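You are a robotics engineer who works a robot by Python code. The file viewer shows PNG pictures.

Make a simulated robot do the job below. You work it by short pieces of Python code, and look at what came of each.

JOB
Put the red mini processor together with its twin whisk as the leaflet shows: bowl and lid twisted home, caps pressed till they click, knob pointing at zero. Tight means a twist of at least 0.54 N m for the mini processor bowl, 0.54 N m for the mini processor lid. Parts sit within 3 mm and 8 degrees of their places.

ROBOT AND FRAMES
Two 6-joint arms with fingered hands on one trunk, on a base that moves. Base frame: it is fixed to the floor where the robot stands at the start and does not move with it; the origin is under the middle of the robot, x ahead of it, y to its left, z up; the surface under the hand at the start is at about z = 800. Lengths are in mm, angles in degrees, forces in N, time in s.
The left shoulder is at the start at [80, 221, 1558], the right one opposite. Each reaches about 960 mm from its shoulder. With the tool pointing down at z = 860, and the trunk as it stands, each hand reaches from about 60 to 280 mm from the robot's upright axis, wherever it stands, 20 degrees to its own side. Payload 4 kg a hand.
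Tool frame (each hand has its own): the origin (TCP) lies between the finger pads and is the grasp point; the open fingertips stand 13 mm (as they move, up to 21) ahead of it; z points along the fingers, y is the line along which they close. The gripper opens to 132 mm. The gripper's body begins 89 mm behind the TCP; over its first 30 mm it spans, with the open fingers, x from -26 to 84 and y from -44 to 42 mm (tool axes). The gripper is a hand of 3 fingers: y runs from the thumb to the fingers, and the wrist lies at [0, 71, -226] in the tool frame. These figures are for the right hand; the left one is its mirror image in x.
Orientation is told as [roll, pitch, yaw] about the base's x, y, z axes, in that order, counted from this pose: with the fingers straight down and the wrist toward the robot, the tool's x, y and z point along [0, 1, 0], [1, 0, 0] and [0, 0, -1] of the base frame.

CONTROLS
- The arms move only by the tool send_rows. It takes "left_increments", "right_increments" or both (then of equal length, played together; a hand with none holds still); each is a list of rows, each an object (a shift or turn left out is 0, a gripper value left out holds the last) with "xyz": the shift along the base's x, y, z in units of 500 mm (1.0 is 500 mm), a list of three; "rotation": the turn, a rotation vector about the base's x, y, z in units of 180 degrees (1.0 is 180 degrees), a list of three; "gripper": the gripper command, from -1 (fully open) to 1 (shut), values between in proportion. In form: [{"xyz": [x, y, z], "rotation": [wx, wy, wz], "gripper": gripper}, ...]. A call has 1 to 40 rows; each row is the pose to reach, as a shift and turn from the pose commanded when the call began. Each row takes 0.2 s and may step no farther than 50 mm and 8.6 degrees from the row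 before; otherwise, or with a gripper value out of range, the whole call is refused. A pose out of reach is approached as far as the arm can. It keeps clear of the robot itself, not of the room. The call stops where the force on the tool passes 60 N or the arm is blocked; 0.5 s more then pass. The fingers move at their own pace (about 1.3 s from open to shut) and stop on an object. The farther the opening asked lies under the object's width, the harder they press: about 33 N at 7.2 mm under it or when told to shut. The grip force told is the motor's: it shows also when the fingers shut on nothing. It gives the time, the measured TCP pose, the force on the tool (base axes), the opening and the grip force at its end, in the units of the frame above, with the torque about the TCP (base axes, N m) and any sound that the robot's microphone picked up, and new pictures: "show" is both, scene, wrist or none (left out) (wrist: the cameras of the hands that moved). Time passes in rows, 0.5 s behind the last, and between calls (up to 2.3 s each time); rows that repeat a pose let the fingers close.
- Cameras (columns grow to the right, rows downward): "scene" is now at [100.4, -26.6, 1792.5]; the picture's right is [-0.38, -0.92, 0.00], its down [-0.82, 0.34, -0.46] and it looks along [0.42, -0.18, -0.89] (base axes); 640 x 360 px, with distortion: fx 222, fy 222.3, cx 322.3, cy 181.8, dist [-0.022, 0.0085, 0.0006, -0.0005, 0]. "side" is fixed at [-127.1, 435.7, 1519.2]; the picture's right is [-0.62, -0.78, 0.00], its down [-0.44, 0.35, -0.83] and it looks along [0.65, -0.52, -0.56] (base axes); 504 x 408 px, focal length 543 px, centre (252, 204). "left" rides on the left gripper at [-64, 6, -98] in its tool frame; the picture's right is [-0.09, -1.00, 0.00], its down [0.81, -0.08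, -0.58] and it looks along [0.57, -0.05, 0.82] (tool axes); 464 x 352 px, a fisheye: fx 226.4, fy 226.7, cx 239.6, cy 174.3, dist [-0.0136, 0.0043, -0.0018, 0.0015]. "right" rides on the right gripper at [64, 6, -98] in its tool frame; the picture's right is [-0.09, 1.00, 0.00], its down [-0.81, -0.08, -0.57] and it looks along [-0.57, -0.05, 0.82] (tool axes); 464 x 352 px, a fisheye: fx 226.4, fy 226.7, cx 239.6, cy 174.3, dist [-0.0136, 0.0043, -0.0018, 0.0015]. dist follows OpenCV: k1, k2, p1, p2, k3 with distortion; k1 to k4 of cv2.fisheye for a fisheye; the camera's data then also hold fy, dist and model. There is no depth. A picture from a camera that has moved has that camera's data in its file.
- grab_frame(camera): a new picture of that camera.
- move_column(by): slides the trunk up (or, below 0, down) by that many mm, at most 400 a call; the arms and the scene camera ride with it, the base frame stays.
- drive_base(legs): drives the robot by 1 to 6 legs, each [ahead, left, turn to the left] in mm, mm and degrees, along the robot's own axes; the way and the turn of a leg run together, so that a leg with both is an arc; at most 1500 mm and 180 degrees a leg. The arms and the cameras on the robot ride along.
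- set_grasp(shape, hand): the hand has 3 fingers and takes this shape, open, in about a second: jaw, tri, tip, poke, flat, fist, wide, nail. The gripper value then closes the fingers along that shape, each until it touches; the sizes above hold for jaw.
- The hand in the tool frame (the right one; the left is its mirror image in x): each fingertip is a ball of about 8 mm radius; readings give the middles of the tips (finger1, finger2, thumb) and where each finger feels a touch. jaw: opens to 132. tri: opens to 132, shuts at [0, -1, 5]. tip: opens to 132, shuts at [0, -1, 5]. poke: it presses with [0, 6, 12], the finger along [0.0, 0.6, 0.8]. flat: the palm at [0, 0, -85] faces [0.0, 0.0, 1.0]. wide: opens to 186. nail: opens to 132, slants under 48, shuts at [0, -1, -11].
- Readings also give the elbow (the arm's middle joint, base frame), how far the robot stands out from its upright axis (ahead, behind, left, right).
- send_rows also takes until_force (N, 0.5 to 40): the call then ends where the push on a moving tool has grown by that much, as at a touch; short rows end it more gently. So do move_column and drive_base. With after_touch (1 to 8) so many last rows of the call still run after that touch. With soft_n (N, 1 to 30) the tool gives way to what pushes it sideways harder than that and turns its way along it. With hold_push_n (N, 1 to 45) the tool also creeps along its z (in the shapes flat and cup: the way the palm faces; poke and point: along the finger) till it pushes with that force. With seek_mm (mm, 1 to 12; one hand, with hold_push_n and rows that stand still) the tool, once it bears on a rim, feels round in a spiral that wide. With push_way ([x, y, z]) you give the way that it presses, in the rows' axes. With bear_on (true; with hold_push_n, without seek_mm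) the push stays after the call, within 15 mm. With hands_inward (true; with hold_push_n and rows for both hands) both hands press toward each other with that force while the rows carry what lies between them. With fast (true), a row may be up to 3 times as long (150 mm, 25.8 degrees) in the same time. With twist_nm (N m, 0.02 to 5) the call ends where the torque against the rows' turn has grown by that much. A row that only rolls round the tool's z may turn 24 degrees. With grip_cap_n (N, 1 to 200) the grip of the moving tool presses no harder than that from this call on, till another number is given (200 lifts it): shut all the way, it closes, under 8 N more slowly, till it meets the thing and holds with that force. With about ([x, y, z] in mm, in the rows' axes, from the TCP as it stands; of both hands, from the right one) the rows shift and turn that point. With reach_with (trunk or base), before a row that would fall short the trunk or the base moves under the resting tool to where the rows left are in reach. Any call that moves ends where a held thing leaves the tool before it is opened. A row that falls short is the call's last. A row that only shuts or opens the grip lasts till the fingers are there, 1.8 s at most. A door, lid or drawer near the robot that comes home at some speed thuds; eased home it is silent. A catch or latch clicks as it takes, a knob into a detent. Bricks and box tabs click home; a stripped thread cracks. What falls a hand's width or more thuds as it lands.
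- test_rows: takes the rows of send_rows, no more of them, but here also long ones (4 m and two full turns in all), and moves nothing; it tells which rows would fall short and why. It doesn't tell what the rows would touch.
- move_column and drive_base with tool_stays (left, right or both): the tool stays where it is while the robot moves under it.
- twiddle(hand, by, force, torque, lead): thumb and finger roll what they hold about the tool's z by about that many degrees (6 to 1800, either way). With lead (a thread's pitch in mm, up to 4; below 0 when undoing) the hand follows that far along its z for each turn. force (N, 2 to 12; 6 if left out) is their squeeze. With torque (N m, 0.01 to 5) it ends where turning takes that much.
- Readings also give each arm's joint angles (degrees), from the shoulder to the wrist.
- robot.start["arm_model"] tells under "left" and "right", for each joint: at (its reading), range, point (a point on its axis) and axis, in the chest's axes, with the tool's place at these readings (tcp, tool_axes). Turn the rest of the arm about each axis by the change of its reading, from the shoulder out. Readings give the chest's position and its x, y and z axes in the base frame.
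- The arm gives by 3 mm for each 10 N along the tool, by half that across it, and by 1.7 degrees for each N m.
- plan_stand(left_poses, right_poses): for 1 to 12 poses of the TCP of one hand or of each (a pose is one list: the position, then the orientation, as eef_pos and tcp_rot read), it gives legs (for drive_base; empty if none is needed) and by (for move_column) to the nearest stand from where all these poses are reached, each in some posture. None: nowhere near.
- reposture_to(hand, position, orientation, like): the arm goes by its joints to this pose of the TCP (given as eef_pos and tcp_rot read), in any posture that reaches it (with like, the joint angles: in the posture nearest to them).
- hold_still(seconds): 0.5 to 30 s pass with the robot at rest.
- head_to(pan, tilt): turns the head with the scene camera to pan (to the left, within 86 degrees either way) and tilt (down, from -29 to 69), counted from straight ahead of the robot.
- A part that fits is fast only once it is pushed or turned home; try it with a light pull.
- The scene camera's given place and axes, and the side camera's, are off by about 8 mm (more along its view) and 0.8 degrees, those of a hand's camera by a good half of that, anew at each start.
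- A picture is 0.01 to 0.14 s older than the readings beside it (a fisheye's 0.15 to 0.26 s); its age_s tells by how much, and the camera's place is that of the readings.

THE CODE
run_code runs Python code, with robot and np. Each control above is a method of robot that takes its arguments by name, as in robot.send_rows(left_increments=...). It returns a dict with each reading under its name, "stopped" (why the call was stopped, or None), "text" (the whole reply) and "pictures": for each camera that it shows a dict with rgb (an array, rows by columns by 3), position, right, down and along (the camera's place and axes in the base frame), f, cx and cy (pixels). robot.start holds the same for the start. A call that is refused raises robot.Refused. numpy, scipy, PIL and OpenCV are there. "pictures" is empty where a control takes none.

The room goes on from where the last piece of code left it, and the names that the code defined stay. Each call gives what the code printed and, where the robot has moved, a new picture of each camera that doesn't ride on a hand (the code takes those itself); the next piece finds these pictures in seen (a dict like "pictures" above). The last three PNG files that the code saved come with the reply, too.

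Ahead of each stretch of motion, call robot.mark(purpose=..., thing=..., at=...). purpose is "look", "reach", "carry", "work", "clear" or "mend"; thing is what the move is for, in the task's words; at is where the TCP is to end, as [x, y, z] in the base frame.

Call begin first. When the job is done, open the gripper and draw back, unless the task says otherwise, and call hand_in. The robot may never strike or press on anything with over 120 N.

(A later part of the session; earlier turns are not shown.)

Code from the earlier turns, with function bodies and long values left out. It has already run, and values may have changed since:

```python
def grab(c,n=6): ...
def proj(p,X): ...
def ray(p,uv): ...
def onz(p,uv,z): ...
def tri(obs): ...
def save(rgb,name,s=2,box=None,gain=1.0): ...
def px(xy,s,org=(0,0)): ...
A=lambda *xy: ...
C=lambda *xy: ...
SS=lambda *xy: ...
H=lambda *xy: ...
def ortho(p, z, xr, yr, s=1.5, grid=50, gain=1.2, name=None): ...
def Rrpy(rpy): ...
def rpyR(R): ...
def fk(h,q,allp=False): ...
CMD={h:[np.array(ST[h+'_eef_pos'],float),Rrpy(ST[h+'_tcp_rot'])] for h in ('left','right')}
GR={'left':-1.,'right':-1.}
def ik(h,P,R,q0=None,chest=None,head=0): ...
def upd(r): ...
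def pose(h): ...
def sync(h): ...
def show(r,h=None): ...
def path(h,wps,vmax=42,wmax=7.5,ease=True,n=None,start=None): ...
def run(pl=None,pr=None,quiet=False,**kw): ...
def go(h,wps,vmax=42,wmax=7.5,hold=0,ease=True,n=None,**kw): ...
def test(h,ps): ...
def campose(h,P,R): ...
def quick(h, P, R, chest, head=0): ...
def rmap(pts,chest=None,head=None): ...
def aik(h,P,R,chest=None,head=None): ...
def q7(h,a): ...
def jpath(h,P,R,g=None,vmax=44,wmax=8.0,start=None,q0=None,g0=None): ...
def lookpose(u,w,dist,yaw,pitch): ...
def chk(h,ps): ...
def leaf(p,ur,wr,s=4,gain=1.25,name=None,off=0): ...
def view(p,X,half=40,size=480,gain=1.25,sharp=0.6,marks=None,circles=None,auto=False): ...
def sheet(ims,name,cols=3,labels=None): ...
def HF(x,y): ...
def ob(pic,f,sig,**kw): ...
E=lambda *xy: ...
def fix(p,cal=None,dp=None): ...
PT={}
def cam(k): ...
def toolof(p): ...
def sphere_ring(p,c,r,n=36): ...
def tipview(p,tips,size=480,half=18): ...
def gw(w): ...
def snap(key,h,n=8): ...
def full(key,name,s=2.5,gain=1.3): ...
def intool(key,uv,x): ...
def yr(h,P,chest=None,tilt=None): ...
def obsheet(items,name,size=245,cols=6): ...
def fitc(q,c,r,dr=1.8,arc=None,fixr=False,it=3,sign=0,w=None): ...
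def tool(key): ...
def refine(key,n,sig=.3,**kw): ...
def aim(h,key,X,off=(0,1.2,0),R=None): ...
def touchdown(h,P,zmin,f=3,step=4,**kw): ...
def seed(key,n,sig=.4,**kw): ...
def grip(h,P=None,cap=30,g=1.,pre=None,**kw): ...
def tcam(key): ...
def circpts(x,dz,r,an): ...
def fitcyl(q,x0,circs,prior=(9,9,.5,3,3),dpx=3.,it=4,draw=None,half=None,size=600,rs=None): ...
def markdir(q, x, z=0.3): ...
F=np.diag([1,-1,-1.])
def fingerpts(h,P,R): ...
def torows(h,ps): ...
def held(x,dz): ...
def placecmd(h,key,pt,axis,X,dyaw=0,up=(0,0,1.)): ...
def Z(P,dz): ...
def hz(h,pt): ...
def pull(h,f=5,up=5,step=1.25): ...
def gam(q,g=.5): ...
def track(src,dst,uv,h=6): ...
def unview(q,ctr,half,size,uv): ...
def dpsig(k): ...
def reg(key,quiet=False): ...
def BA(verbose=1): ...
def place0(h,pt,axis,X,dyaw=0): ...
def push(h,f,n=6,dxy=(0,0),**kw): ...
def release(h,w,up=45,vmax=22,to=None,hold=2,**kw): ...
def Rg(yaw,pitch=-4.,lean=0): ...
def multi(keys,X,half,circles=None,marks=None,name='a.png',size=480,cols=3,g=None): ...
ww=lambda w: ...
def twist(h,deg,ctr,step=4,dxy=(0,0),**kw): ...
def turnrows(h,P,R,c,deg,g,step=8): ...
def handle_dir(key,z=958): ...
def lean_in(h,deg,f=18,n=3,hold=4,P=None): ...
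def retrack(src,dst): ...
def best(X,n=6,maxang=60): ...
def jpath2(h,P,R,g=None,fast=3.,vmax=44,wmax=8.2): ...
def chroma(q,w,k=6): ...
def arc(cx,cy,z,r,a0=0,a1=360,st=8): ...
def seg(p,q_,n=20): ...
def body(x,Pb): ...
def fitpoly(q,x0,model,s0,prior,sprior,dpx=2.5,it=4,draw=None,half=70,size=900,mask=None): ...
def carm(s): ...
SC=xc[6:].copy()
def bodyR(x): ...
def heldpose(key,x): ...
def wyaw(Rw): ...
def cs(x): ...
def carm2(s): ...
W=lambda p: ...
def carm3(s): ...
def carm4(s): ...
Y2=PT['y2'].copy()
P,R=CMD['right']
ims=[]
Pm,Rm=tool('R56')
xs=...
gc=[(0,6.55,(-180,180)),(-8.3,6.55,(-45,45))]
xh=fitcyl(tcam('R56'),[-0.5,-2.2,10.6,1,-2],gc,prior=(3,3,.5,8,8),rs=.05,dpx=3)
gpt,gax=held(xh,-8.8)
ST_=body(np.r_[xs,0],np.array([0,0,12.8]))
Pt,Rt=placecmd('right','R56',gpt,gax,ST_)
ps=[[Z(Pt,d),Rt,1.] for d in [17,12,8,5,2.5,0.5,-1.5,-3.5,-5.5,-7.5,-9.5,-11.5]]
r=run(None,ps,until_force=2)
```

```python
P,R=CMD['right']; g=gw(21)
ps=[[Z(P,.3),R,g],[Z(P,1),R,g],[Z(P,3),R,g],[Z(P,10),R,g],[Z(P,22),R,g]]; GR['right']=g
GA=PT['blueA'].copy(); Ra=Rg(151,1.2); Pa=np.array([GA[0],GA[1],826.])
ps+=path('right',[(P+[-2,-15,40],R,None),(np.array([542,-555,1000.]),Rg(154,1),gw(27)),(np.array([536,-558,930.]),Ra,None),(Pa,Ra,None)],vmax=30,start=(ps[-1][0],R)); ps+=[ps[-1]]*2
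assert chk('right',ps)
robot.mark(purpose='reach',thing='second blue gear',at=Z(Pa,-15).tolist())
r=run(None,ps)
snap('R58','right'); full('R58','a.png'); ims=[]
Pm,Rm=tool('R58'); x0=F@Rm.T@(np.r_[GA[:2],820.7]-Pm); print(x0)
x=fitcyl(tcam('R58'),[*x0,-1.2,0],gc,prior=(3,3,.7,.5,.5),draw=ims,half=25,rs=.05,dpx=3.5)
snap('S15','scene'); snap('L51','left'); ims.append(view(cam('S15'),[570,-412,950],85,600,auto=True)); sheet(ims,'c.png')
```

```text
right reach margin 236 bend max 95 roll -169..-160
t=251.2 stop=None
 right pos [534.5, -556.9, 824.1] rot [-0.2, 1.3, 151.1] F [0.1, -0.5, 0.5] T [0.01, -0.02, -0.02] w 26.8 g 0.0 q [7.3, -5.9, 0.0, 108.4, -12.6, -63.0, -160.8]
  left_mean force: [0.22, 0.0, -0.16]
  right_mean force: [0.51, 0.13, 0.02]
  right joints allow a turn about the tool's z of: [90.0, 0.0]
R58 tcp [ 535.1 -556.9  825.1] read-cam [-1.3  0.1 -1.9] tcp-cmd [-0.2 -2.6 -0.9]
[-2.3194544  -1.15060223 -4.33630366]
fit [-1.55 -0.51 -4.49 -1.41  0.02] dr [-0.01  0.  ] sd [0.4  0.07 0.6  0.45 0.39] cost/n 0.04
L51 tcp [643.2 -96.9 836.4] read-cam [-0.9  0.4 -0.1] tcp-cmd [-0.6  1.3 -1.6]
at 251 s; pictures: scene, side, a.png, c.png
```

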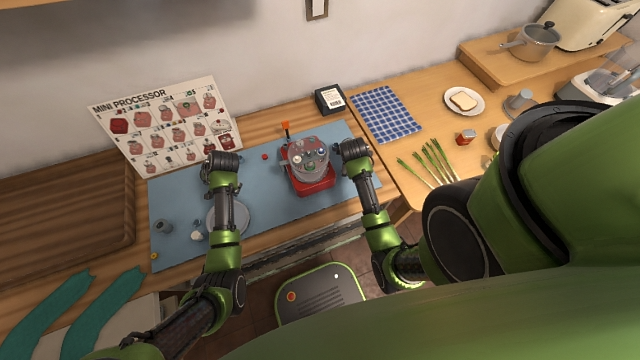

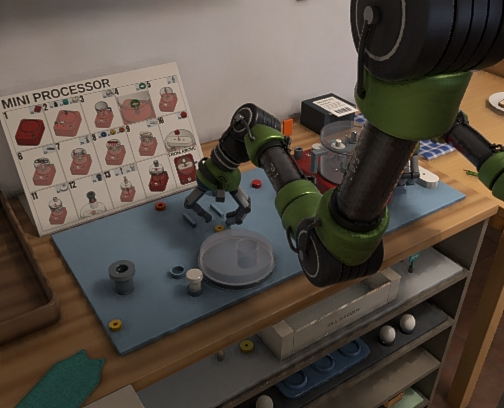

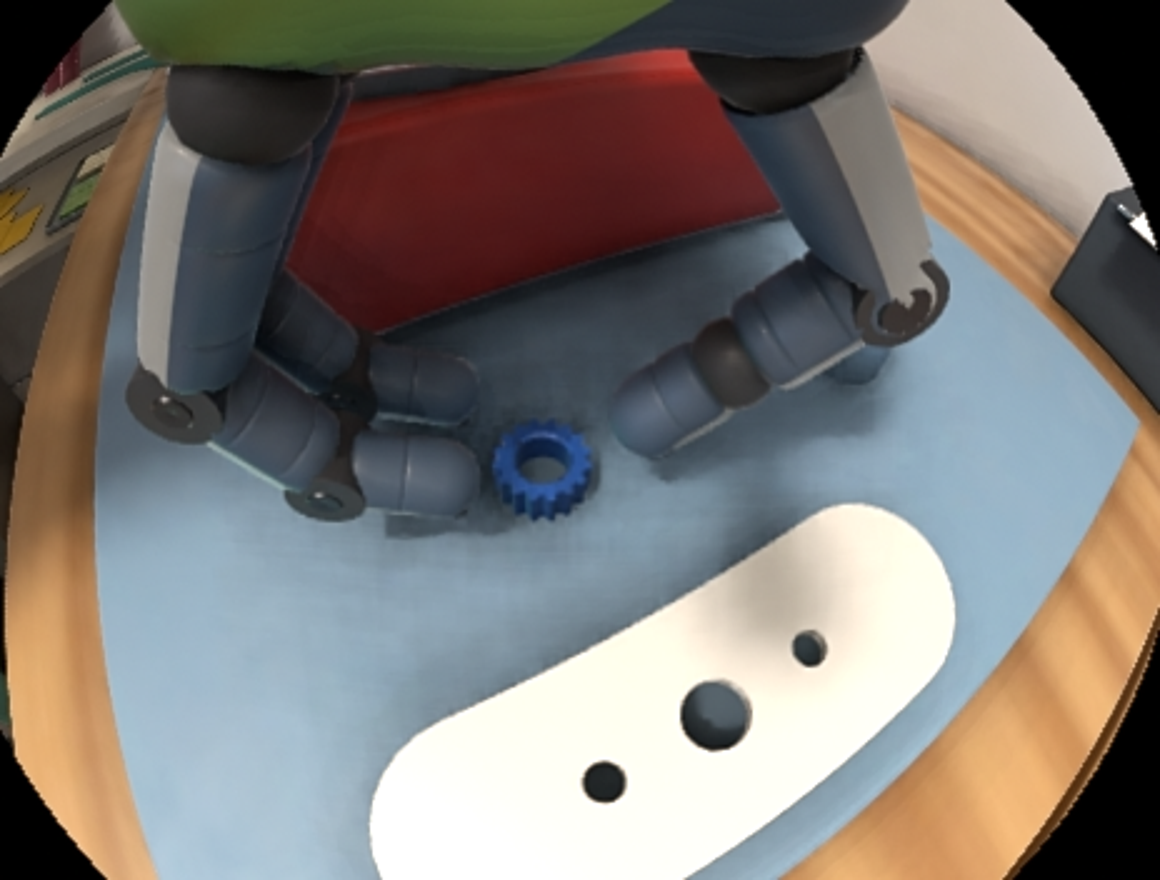

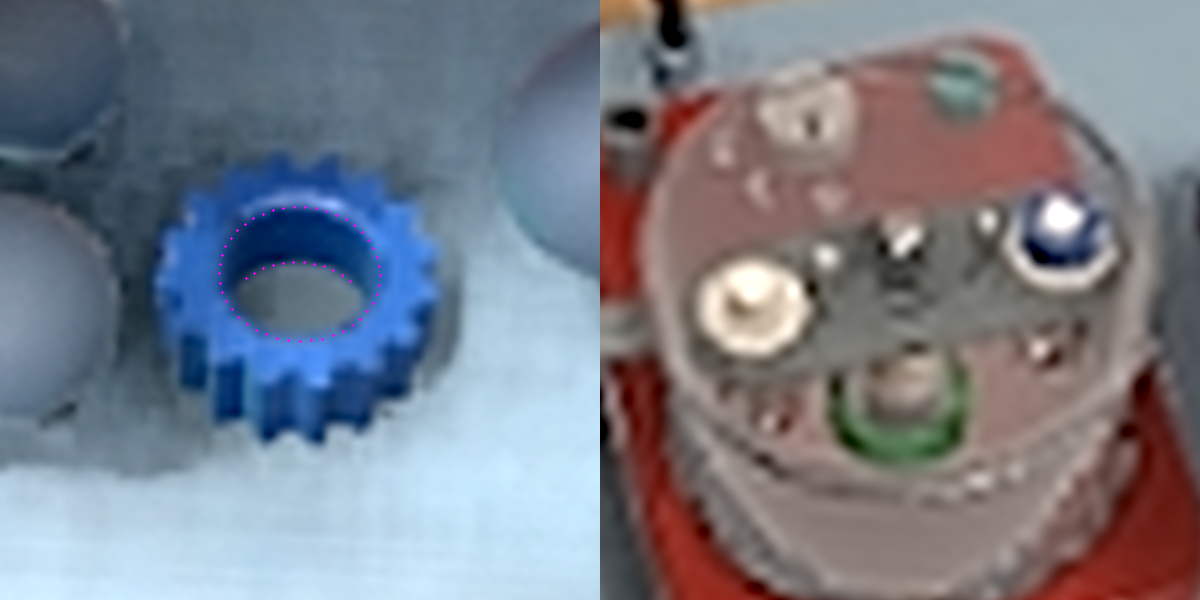

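```python
def nailpick(h,pt,off=(-0.3,1.3),ztop=-10.3,w=24,cap=6):
    P,R=CMD[h]; Pg=P+R@(np.array(pt)-np.array([off[0],off[1],ztop]))
    d=P[2]-Pg[2]; GR[h]=gw(w)
    ds=[x for x in [22,16,11,7,4.5] if x<d-1.5]+[2.5,1.5,.5,-.5,-1.5,-2.5,-3.5,-4.5]
    ps=[[Z(Pg,x),R,GR[h]] for x in ds]
    r=run(ps if h=='left' else None,ps if h=='right' else None,until_force=1.5)
    P,R=CMD[h]; ps=[[P,R,1.]]*3
    r=run(ps if h=='left' else None,ps if h=='right' else None,grip_cap_n=cap,hold_push_n=2,push_way=[0,0,-1]); print(r[h+'_fingertips']); return r
r=nailpick('right',held(x,0)[0],w=23.5)
assert 9<r['right_width']<16 and all(t is not None for t in r['right_touch'])
P,R=CMD['right']; Rt=Rg(171.5,0); gpt=np.array([-0.5,2.2,-1.8])
Pt=np.array([574.4,-369.3,998.])-Rt@gpt+[0,0,1]
ps=[[Z(P,d),R,1.] for d in [3,9,18,30]]
ps+=path('right',[(Z(P,150)+[0,0,0],Rg(153,1),None),(np.array([548,-500,1018.]),Rg(158,0),None),(Pt+[-3,-16,14],Rg(170,0),None),(Pt,Rt,None)],vmax=28,start=(ps[-1][0],R)); ps+=[ps[-1]]*2
assert chk('right',ps)
robot.mark(purpose='carry',thing='second blue gear',at=[Pt[0],Pt[1],968])
r=run(None,ps); print(r['right_fingertips'])
snap('R59','right'); full('R59','a.png')
```

```text
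t=253.6 stop=stopped in row 10 (right hand): the force on the tool changed by as much as was asked; the commanded pose now lies on the row's line, as far along as the tool got
 right pos [537.2, -554.5, 811.3] rot [-0.3, 1.3, 151.1] F [0.6, 0.6, -0.6] T [-0.03, -0.03, -0.01] w 23.9 g 0.0 q [6.9, -5.9, 0.0, 106.0, -13.1, -60.6, -159.8]
  right joints allow a turn about the tool's z of: [90.0, 0.0]
  stopped in row 10 (right hand): the force on the tool changed by as much as was asked; the commanded pose now lies on the row's line, as far along as the tool got
t=255.0 stop=None
 right pos [535.8, -554.4, 811.3] rot [-0.3, 1.3, 151.1] F [0.7, -0.1, 1.4] T [0.03, 0.0, 0.05] w 12.7 g 7.0 q [7.1, -5.9, 0.0, 106.0, -13.0, -60.6, -160.0]
  left_mean force: [-0.24, -0.3, 0.03]
  right_mean force: [-0.61, -0.11, 1.45]
  right_touch: [[7.4, 9.8, -7.5], [-7.2, 8.8, -6.6], [0.5, -7.4, -11.7]]
  right joints allow a turn about the tool's z of: [90.0, 0.0]
[[11.9, 15.2, -10.5], [-12.3, 14.1, -11.4], [-0.9, -12.9, -12.0]]
right reach margin 229 bend max 98 roll -167..-160
t=259.2 stop=None
 right pos [578.2, -368.9, 996.0] rot [0.1, 0.0, 171.2] F [0.2, 0.3, -0.3] T [-0.01, -0.01, -0.02] w 12.3 g 5.6 q [-18.1, 9.9, 0.0, 121.1, -14.5, -93.1, -163.2]
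  left_mean force: [0.22, 0.21, -0.15]
  right_mean force: [-0.17, 0.27, -0.22]
  right_touch: [[6.6, 9.7, -8.6], [-7.2, 9.1, -8.6], [-0.1, -8.0, -11.7]]
  right joints allow a turn about the tool's z of: [50.0, -10.0]
[[11.9, 15.2, -10.5], [-12.3, 14.1, -11.4], [-0.9, -12.9, -12.0]]
R59 tcp [ 578.4 -369.7  996.4] read-cam [-0.3  1.5 -0.9] tcp-cmd [ 1.9  0.5 -0.8]
at 259 s; pictures: scene, side, a.png
```

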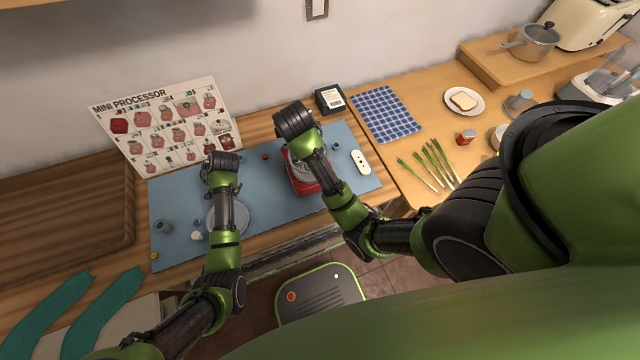

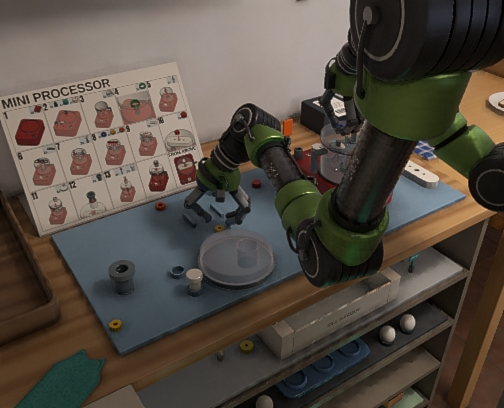

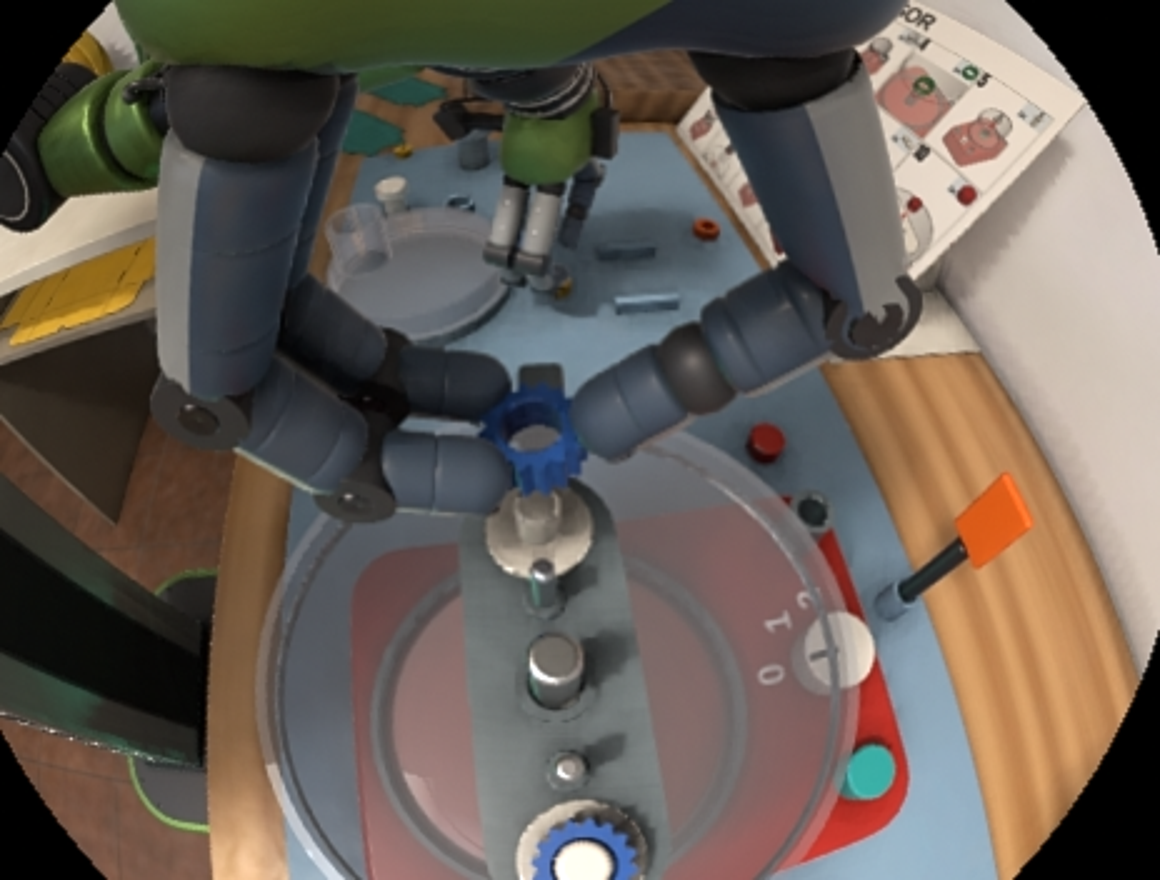

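```python
ob('R59',HF,.5,red=(767,438),sock=(813,511),tealP=(871,772),org=(706,226),d0=(771,675),y1=(402,148),knobP=(839,650))
reg('R59'); ims=[]
xh=fitcyl(tcam('R59'),[-0.5,-2.2,10.6,1,-2],gc,prior=(3,3,.5,8,8),draw=ims,half=20,rs=.05,dpx=3)
gpt,gax=held(xh,-8.8); Pm,Rm=tool('R59'); print('gear bottom',W(gpt).round(1),(Rm@gax).round(3))
xs=fitcyl(cam('R59'),[574.4,-369.3,962.6],[(12.8,5.75,(60,300)),(0,15.1,(60,130)),(0,15.1,(-130,-60)),(-1,15.1,(130,160)),(-1,15.1,(200,230))],prior=(3,3,.5,1.5,1.5),draw=ims,half=25,rs=.1)
def carm5(s):
    w,L,hx,hr,br,cr,bz,pz,px=s
    return [seg([-35,w,0],[35,w,0]),seg([-35,-w,0],[40,-w,0]),arc(-hx,0,2.2,15.1,-70,70),arc(0,0,26,5.5,0,360,12),arc(px,0,pz,2.8,0,360,20),arc(-px,0,pz,2.8,0,360,20)]
xc=fitpoly(cam('R59'),[569.7,-412.4,961,0,0,83.6],carm5,SC,[3,3,.7,1,1,3],[.05]*9,draw=ims,size=600,dpx=3,it=5); print(body(xc,np.array([43.5,0,15])))
sheet(ims,'c.png')
```

```text
R59 dp [-0.41 -0.01 -0.7  -0.09  0.06 -0.  ] {'red': (0.2, -0.6), 'sock': (0.2, 0.1), 'tealP': (-0.2, 0.0), 'org': (0.2, 0.0), 'd0': (0.2, 0.1), 'y1': (-0.4, -0.2), 'knobP': (-0.1, -0.0)}
fit [-0.4  -2.6  10.4   4.62 -0.86] dr [-0.03  0.01] sd [0.34 0.08 0.46 0.89 0.57] cost/n 0.08
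gear bottom [ 576.  -369.3  997.2] [-0.077  0.031  0.997]
fit [ 574.91 -370.19  962.48   -3.13    0.71] dr [-0.13 -0.04 -0.03  0.04  0.01] sd [0.13 0.24 0.46 0.9  0.71] cost/n 0.17
fit [ 569.79 -413.39  961.2    -1.06    0.93   83.7 ] shape [21.58 62.43 43.55 11.91  9.72  6.63  2.2  20.97 22.28] sd [0.07 0.24 0.37 0.54 0.22 0.16] cost/n 0.13
[ 574.80482729 -369.88053148  975.32280956]
at 259 s; pictures: c.png
```

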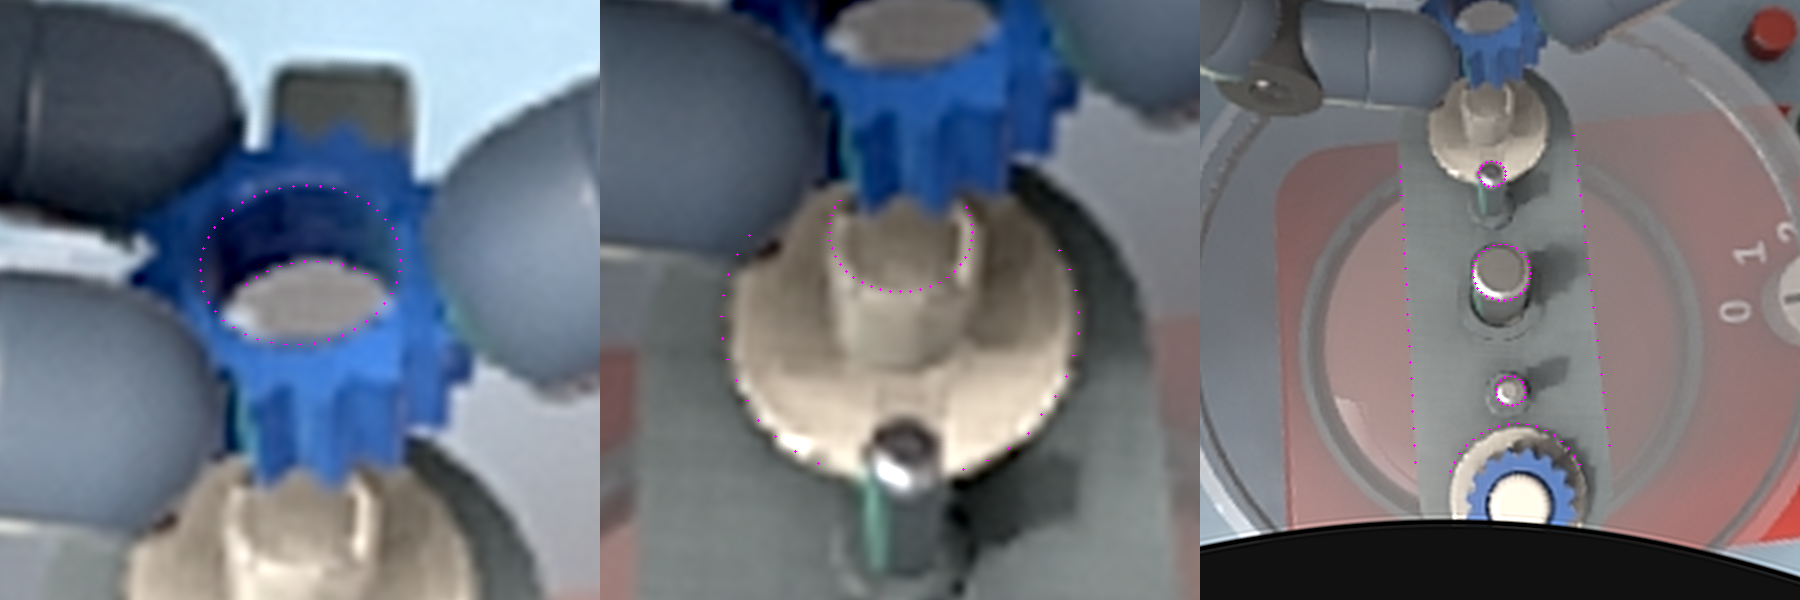

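```python
Pt,Rt=placecmd('right','R59',gpt,gax,[575.0,-369.7,975.2]); print(Pt,rpyR(Rt),CMD['right'][0])
ps=[[Z(Pt,d),Rt,1.] for d in [17,12,8,5,2.5,0.5,-1.5,-3.5,-5.5,-7.5,-9.5,-11.5]]
chk('right',ps)
r=run(None,ps,until_force=2); print(hz('right',gpt))
snap('R60','right'); view(tcam('R60'),[0,-2,5],35,700,auto=True).save('c.png')
```

```text
[ 575.34341498 -370.50631646  975.00309908] [ -1.09979577  -4.62928139 171.54445521] [ 576.50193019 -370.11968864  997.2       ]
right reach margin 275 bend max 96 roll -164..-163
t=262.4 stop=stopped in row 12 (right hand): the force on the tool changed by as much as was asked; the commanded pose now lies on the row's line, as far along as the tool got
 right pos [576.0, -370.2, 964.0] rot [-0.9, -4.5, 171.6] F [0.5, -0.6, 0.1] T [0.01, -0.01, 0.03] w 11.8 g 5.6 q [-16.5, 9.5, 0.0, 116.4, -11.2, -91.8, -162.7]
  right_touch: [[6.6, 9.0, -7.2], [-7.3, 8.8, -7.3], [0.0, -8.0, -11.0]]
  right joints allow a turn about the tool's z of: [50.0, -10.0]
  stopped in row 12 (right hand): the force on the tool changed by as much as was asked; the commanded pose now lies on the row's line, as far along as the tool got
[ 574.3 -369.7  965.8]
R60 tcp [ 576.7 -370.   964.3] read-cam [-1.4 -0.3 -0.6] tcp-cmd [0.7 0.2 0.3]
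at 262 s; pictures: scene, side, c.png
```

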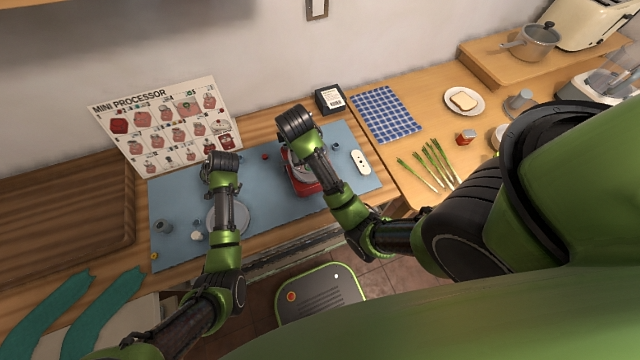

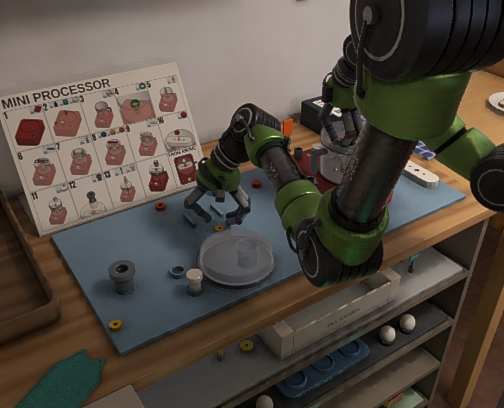

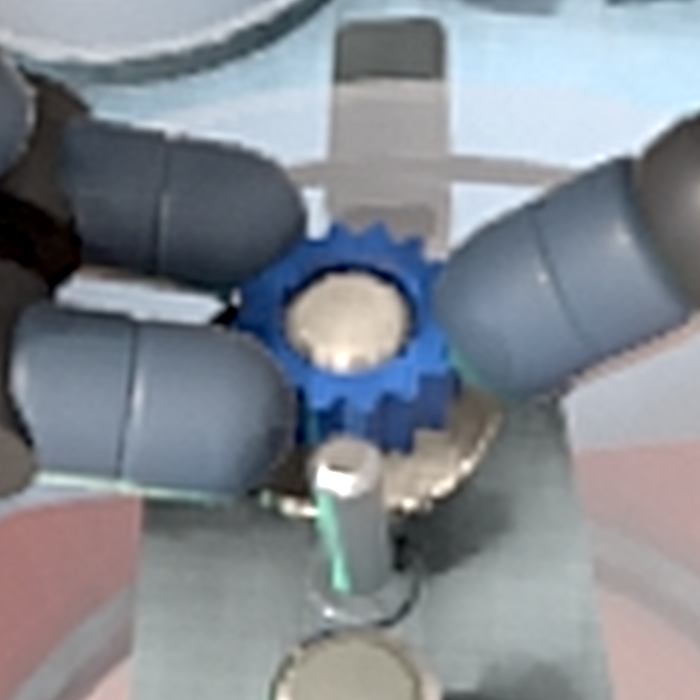

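```python
P,R=CMD['right']; g=gw(21)
ps=[[Z(P,.3),R,g],[Z(P,1),R,g],[Z(P,3),R,g],[Z(P,10),R,g],[Z(P,22),R,g]]; GR['right']=g
CV=PT['covC'].copy(); cang=np.degrees(np.arctan2(*(PT['covF']-PT['covN'])[[1,0]])); print(cang)
Rc=Rg(cang+90,-1.5); Pc=np.array([CV[0],CV[1],872.])
ps+=path('right',[(P+[-2,-20,48],R,None),(np.array([550,-540,1005.]),Rg(135,-1),gw(50)),(np.array([532,-625,960.]),Rg(102,-1.5),gw(80)),(Pc,Rc,gw(110))],vmax=32,start=(ps[-1][0],R)); ps+=[ps[-1]]
assert chk('right',ps)
robot.mark(purpose='reach',thing='white cover (after letting go of the blue gear)',at=Pc.tolist())
r=run(None,ps)
r=upd(robot.set_grasp(shape='jaw',hand='right')); GR['right']=-1.
snap('L52','left'); ims=[]
Pm,Rm=tool('L52'); x0=F@Rm.T@(np.r_[Y2[:2],820.7]-Pm); print(x0)
def ym(s): return [arc(0,0,0,s[0],0,360,15)]
x=fitcyl(tcam('L52'),[*x0,-1.1,0],[(0,3.6,(-180,180))],prior=(3,3,.5,.3,.3),draw=ims,half=20,rs=.3,dpx=2.5); sheet(ims,'c.png')
```

```text
-4.92823356238975
right reach margin 214 bend max 102 roll -165..-110
t=267.6 stop=None
 right pos [527.3, -620.9, 872.4] rot [-0.1, -1.5, 85.1] F [0.4, 0.5, 0.3] T [0.01, 0.02, 0.01] w 112.1 g 0.1 q [10.4, 6.2, 0.0, 103.5, -38.5, -99.4, -109.6]
  right joints allow a turn about the tool's z of: [20.0, -60.0]
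L52 tcp [643.3 -97.  836.4] read-cam [-1.   0.4 -0.1] tcp-cmd [-0.6  1.2 -1.6]
[  1.18965608  -0.92135432 -15.71827485]
fit [  1.95  -0.7  -15.69  -1.07   0.01] dr [0.23] sd [0.28 0.08 0.5  0.3  0.3 ] cost/n 0.07
at 268 s; pictures: scene, side, c.png
```

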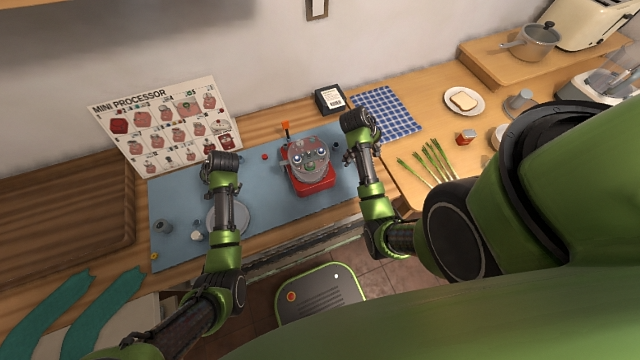

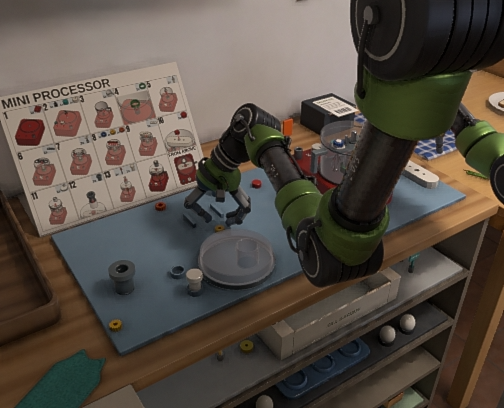

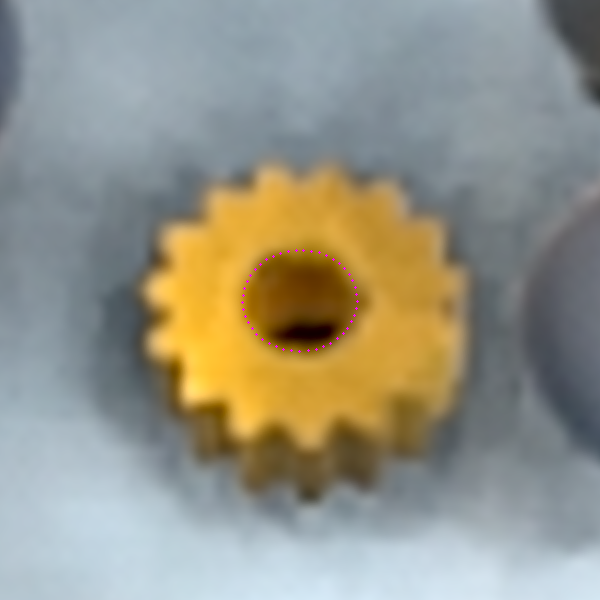

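```python
robot.mark(purpose='reach',thing='yellow gear',at=[Y2[0],Y2[1],811])
r=nailpick('left',[1.9,0.9,15.7],off=(0.2,1.3),w=23.5)
assert 8<r['left_width']<16 and all(t is not None for t in r['left_touch'])
PINR=body(xc,np.array([-22,0,21])); PINL=body(xc,np.array([22,0,21])); print(PINR,PINL)
P,R=CMD['left']; Rt=Rg(176,-1.5); gpt=np.array([0.3,2.2,-1.8])
Pt=np.array([PINR[0],PINR[1]+.4,1004.])-Rt@gpt+[0,0,1]
ps=[[Z(P,d),R,1.] for d in [3,9,18,30]]
ps+=path('left',[(Z(P,130)+[-10,-40,0],Rg(216,0),None),(np.array([595,-300,1022.]),Rg(192,-1),None),(Pt+[3,20,14],Rt,None),(Pt,Rt,None)],vmax=30,start=(ps[-1][0],R)); ps+=[ps[-1]]*2
assert chk('left',ps)
robot.mark(purpose='carry',thing='yellow gear',at=[Pt[0],Pt[1],966])
r=run(ps,None); print(r['left_fingertips'])
snap('L53','left'); full('L53','a.png'); view(tcam('L53'),[0,-2,0],30,800,auto=True).save('c.png')
```

```text
t=271.2 stop=stopped in row 11 (left hand): the force on the tool changed by as much as was asked; the commanded pose now lies on the row's line, as far along as the tool got
 left pos [645.5, -97.2, 810.1] rot [0.0, 1.2, -128.1] F [0.5, 0.3, 2.2] T [0.01, 0.0, 0.01] w 23.5 g 0.0 q [-14.3, 11.7, 0.0, 85.6, -38.7, -82.7, -109.6]
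  left_touch: [None, None, [-0.3, -19.7, -1.2]]
  left joints allow a turn about the tool's z of: [50.0, -60.0]
  stopped in row 11 (left hand): the force on the tool changed by as much as was asked; the commanded pose now lies on the row's line, as far along as the tool got
t=272.6 stop=None
 left pos [645.4, -97.1, 810.0] rot [0.0, 1.1, -128.1] F [-0.3, 0.7, -0.2] T [-0.04, -0.02, -0.01] w 11.5 g 5.4 q [-14.3, 11.7, 0.0, 85.6, -38.6, -82.7, -109.7]
  left_mean force: [0.12, -0.01, 1.61]
  left_touch: [[-7.5, 7.5, -7.9], [7.3, 8.2, -7.7], [-0.7, -7.7, -12.2]]
  right_mean force: [0.0, 0.27, -0.28]
  left joints allow a turn about the tool's z of: [50.0, -60.0]
[[-11.9, 14.0, -10.1], [12.7, 12.4, -11.3], [0.3, -14.6, -13.3]]
[ 567.721337   -434.86181395  982.63766385] [ 572.54490612 -391.13595333  981.75319045]
left reach margin 145 bend max 101 roll 110..144
t=277.3 stop=None
 left pos [569.4, -434.9, 1002.3] rot [0.0, -1.5, 175.8] F [0.0, -0.4, 0.0] T [0.0, 0.01, -0.04] w 11.0 g 5.7 q [-46.9, 31.0, 0.0, 90.0, -27.1, -92.1, -141.3]
  left_mean force: [0.25, -0.8, 0.01]
  left_touch: [[-7.9, 8.2, -8.2], [7.0, 8.6, -7.7], [-0.3, -6.9, -12.4]]
  right_mean force: [-0.31, -0.19, -0.23]
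  left joints allow a turn about the tool's z of: [30.0, -50.0]
[[-12.5, 12.7, -11.7], [12.7, 12.4, -11.3], [0.4, -14.4, -12.0]]
L53 tcp [ 568.7 -435.4 1002.8] read-cam [ 1.5  0.9 -1.1] tcp-cmd [-1.2 -1.1 -0.3]
at 277 s; pictures: scene, side, a.png, c.png
```

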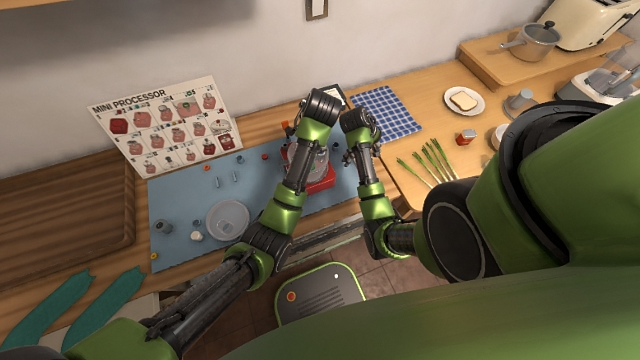

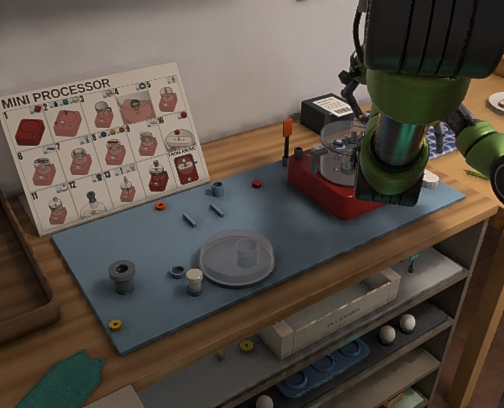

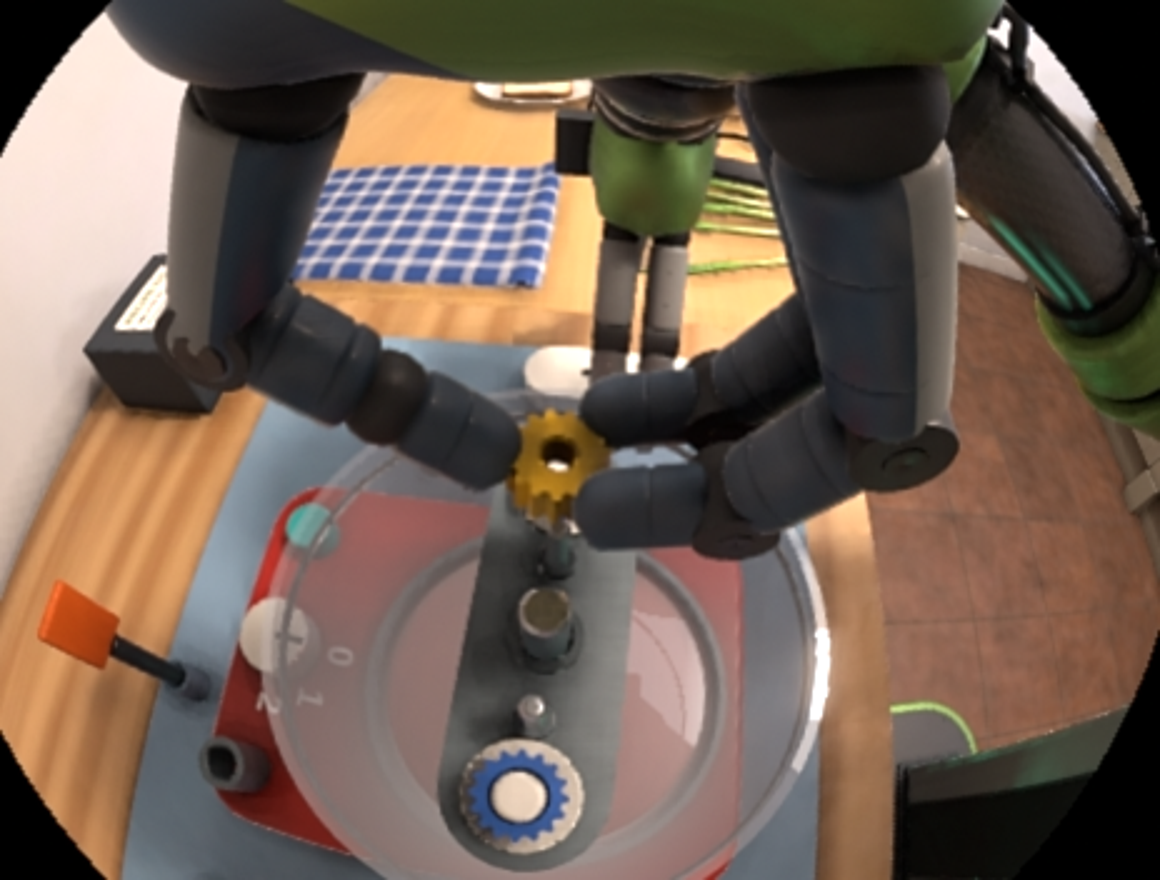

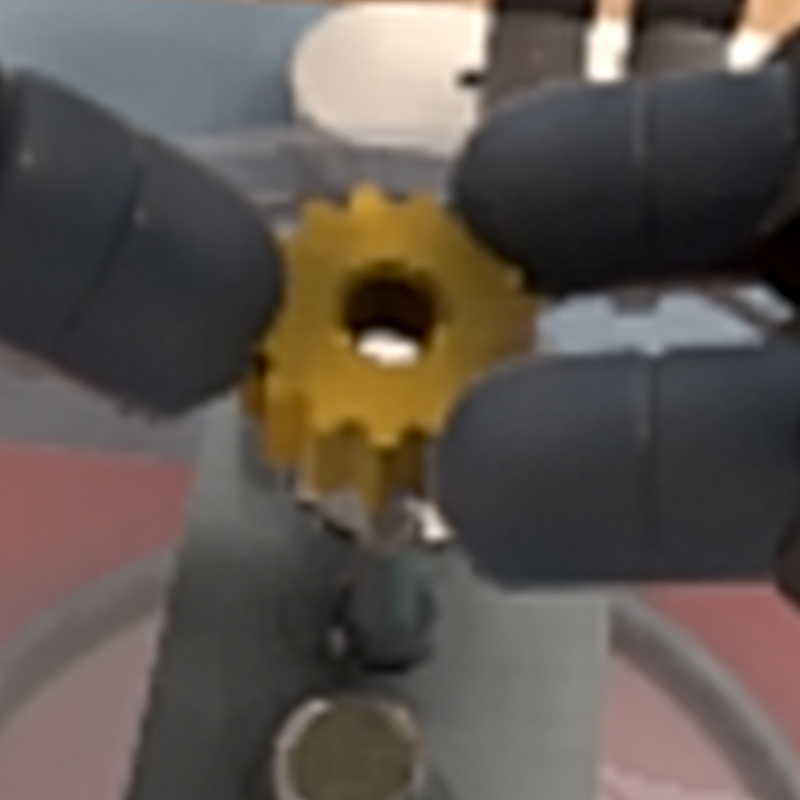

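```python
ob('L53',HF,.5,sock=(222,761),d0=(340,656),tealP=(308,525),knobP=(273,636),d2=(270,701))
reg('L53'); ims=[]
yc=[(0,3.75,(-180,180)),(-8.3,3.5,(-40,40))]
xh=fitcyl(tcam('L53'),[0.3,-1.5,10.6,1.5,0],yc,prior=(3,3,.5,2,2),draw=ims,half=18,rs=.1,dpx=2)
gpt,gax=held(xh,-8.8); Pm,Rm=tool('L53'); print('gear bottom',W(gpt).round(1),(Rm@gax).round(3))
def carm6(s):
    w,L,hx,hr,br,cr,bz,pz,px=s
    return [seg([-30,w,0],[40,w,0]),seg([-10,-w,0],[40,-w,0]),arc(hx,0,2.2,15.1,0,360),arc(hx,0,15,5.9,0,360,12),arc(0,0,26,5.5,0,360,12),arc(px,0,pz,2.8,0,360,20),arc(-px,0,0.5,4.6,-70,70,15),arc(L-w,0,0,w,-90,90)]
xc=fitpoly(cam('L53'),[569.7,-412.6,961,0,0,83.6],carm6,SC,[3,3,.7,1,1,3],[.05]*8+[.3],draw=ims,size=700,half=60,dpx=2.5,it=5)
pr_=body(xc,np.array([-21.9,0,21])); print(pr_)
ims=[i.resize((650,650)) for i in ims]
ims.append(view(cam('L53'),pr_-[0,0,8],18,650,auto=True,circles=[(*pr_,2.9),(*(pr_-[0,0,19]),2.9),(*(pr_-[0,0,19]),4.6)]))
sheet(ims,'c.png')
```

```text
L53 dp [ 0.31  0.46  0.71  0.03 -0.04  0.01] {'sock': (0.4, -0.3), 'd0': (-0.1, 0.1), 'tealP': (-0.1, 0.1), 'knobP': (-0.3, 0.8), 'd2': (0.4, -0.8)}
fit [ 1.53 -1.2  10.58  2.45  4.78] dr [-0.09 -0.07] sd [0.34 0.09 0.49 1.14 0.86] cost/n 0.15
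gear bottom [ 568.2 -435.6 1005.4] [-0.024 -0.083  0.996]
fit [ 569.71 -413.49  959.92   -0.14    0.83   83.38] shape [21.61 62.45 43.49 11.91  9.72  6.63  2.2  20.97 22.47] sd [0.08 0.11 0.37 0.41 0.26 0.14] cost/n 0.14
[ 567.49389082 -435.1937003   981.01304435]
at 277 s; pictures: c.png
```

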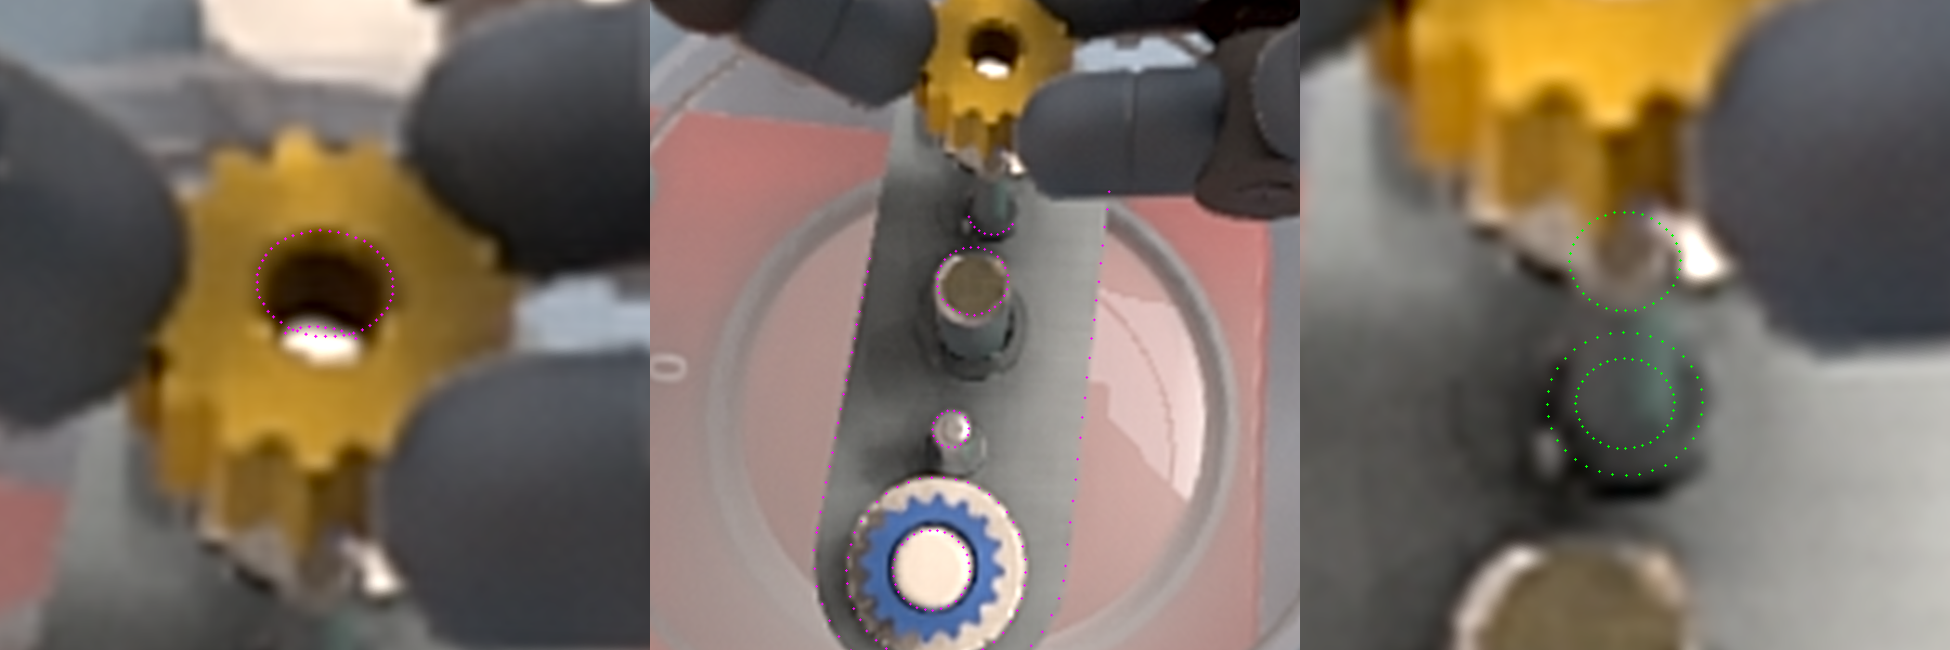

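```python
gpt,gax=held(np.array([0.6,-1.45,10.6,2,0.5]),-8.8); print(W(gpt).round(1))
Pt,Rt=placecmd('left','L53',gpt,gax,[567.4,-435.0,981.2]); print(Pt,rpyR(Rt),CMD['left'][0])
ps=[[Z(Pt,d),Rt,1.] for d in [18,13,8,5,2.5,0.5,-1.5,-4,-6.5,-8.5,-10.5,-12.5,-14.5,-16.5,-18]]
r=run(ps,None,until_force=2); print(hz('left',gpt))
snap('L54','left'); view(tcam('L54'),[0,-2,0],35,900,auto=True).save('c.png')
```

```text
[ 567.9 -435.3 1005.3]
[ 569.34743739 -434.03183094  978.98559616] [  0.54599594  -2.07321191 175.98297709] [ 569.88914908 -434.31266957 1003.14302753]
t=281.0 stop=stopped in row 15 (left hand): the force on the tool changed by as much as was asked; the commanded pose now lies on the row's line, as far along as the tool got
 left pos [570.7, -435.4, 965.0] rot [0.6, -2.1, 175.9] F [-0.1, 0.2, 1.8] T [0.0, 0.02, 0.01] w 11.3 g 6.1 q [-46.3, 28.8, 0.0, 87.0, -26.1, -87.3, -138.9]
  left_touch: [[-6.7, 7.5, -7.0], [9.9, 7.7, -6.8], [0.7, -7.5, -11.9]]
  left joints allow a turn about the tool's z of: [30.0, -50.0]
  stopped in row 15 (left hand): the force on the tool changed by as much as was asked; the commanded pose now lies on the row's line, as far along as the tool got
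[ 569.6 -435.8  966.9]
L54 tcp [ 570.9 -435.4  964.8] read-cam [-0.4 -0.   0.4] tcp-cmd [ 0.2  0.  -0.2]
at 281 s; pictures: scene, side, c.png
```

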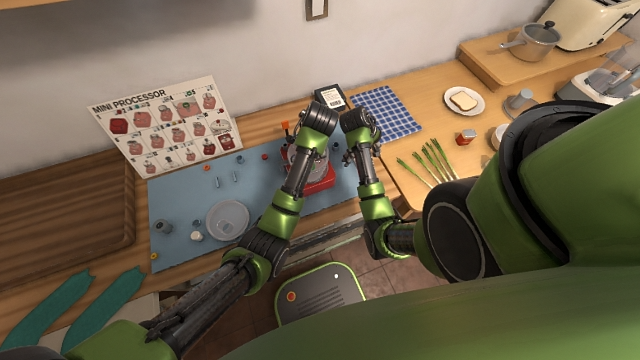

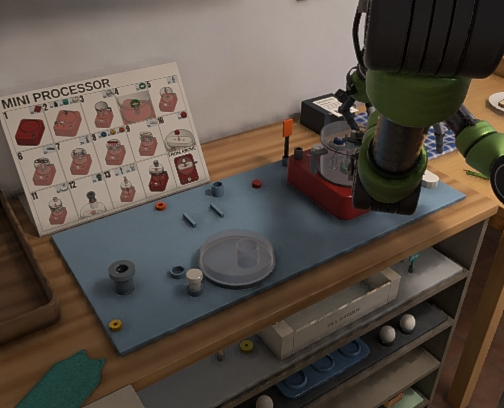

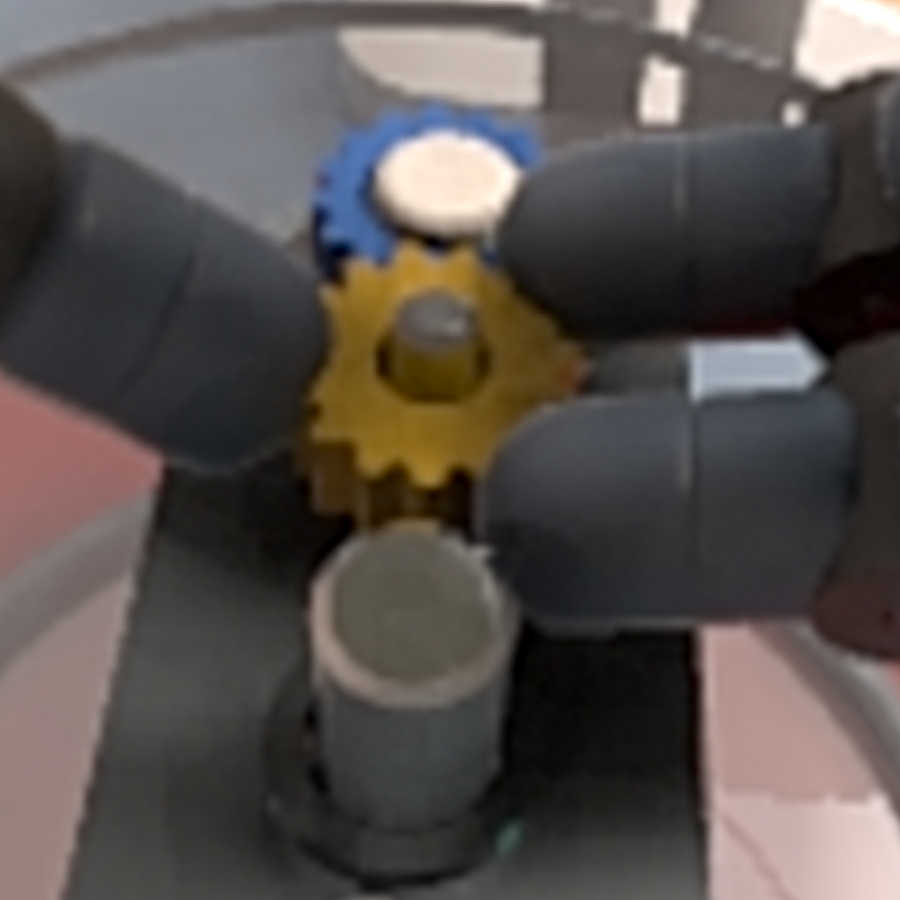

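```python
Y1=PT['y1'].copy(); print(yr('left',np.r_[Y1[:2],811.]),'|',yr('left',np.r_[Y1[:2],850.]),'|',yr('left',np.r_[Y1[:2],930.]))
ortho(cam('D11'),811.7,(440,700),(100,340),s=3,grid=20,name='b.png')
```

```text
+102..203 -218..319 |  +111..202 -219..310 |  +127..201 -220..294
at 281 s; pictures: b.png
```

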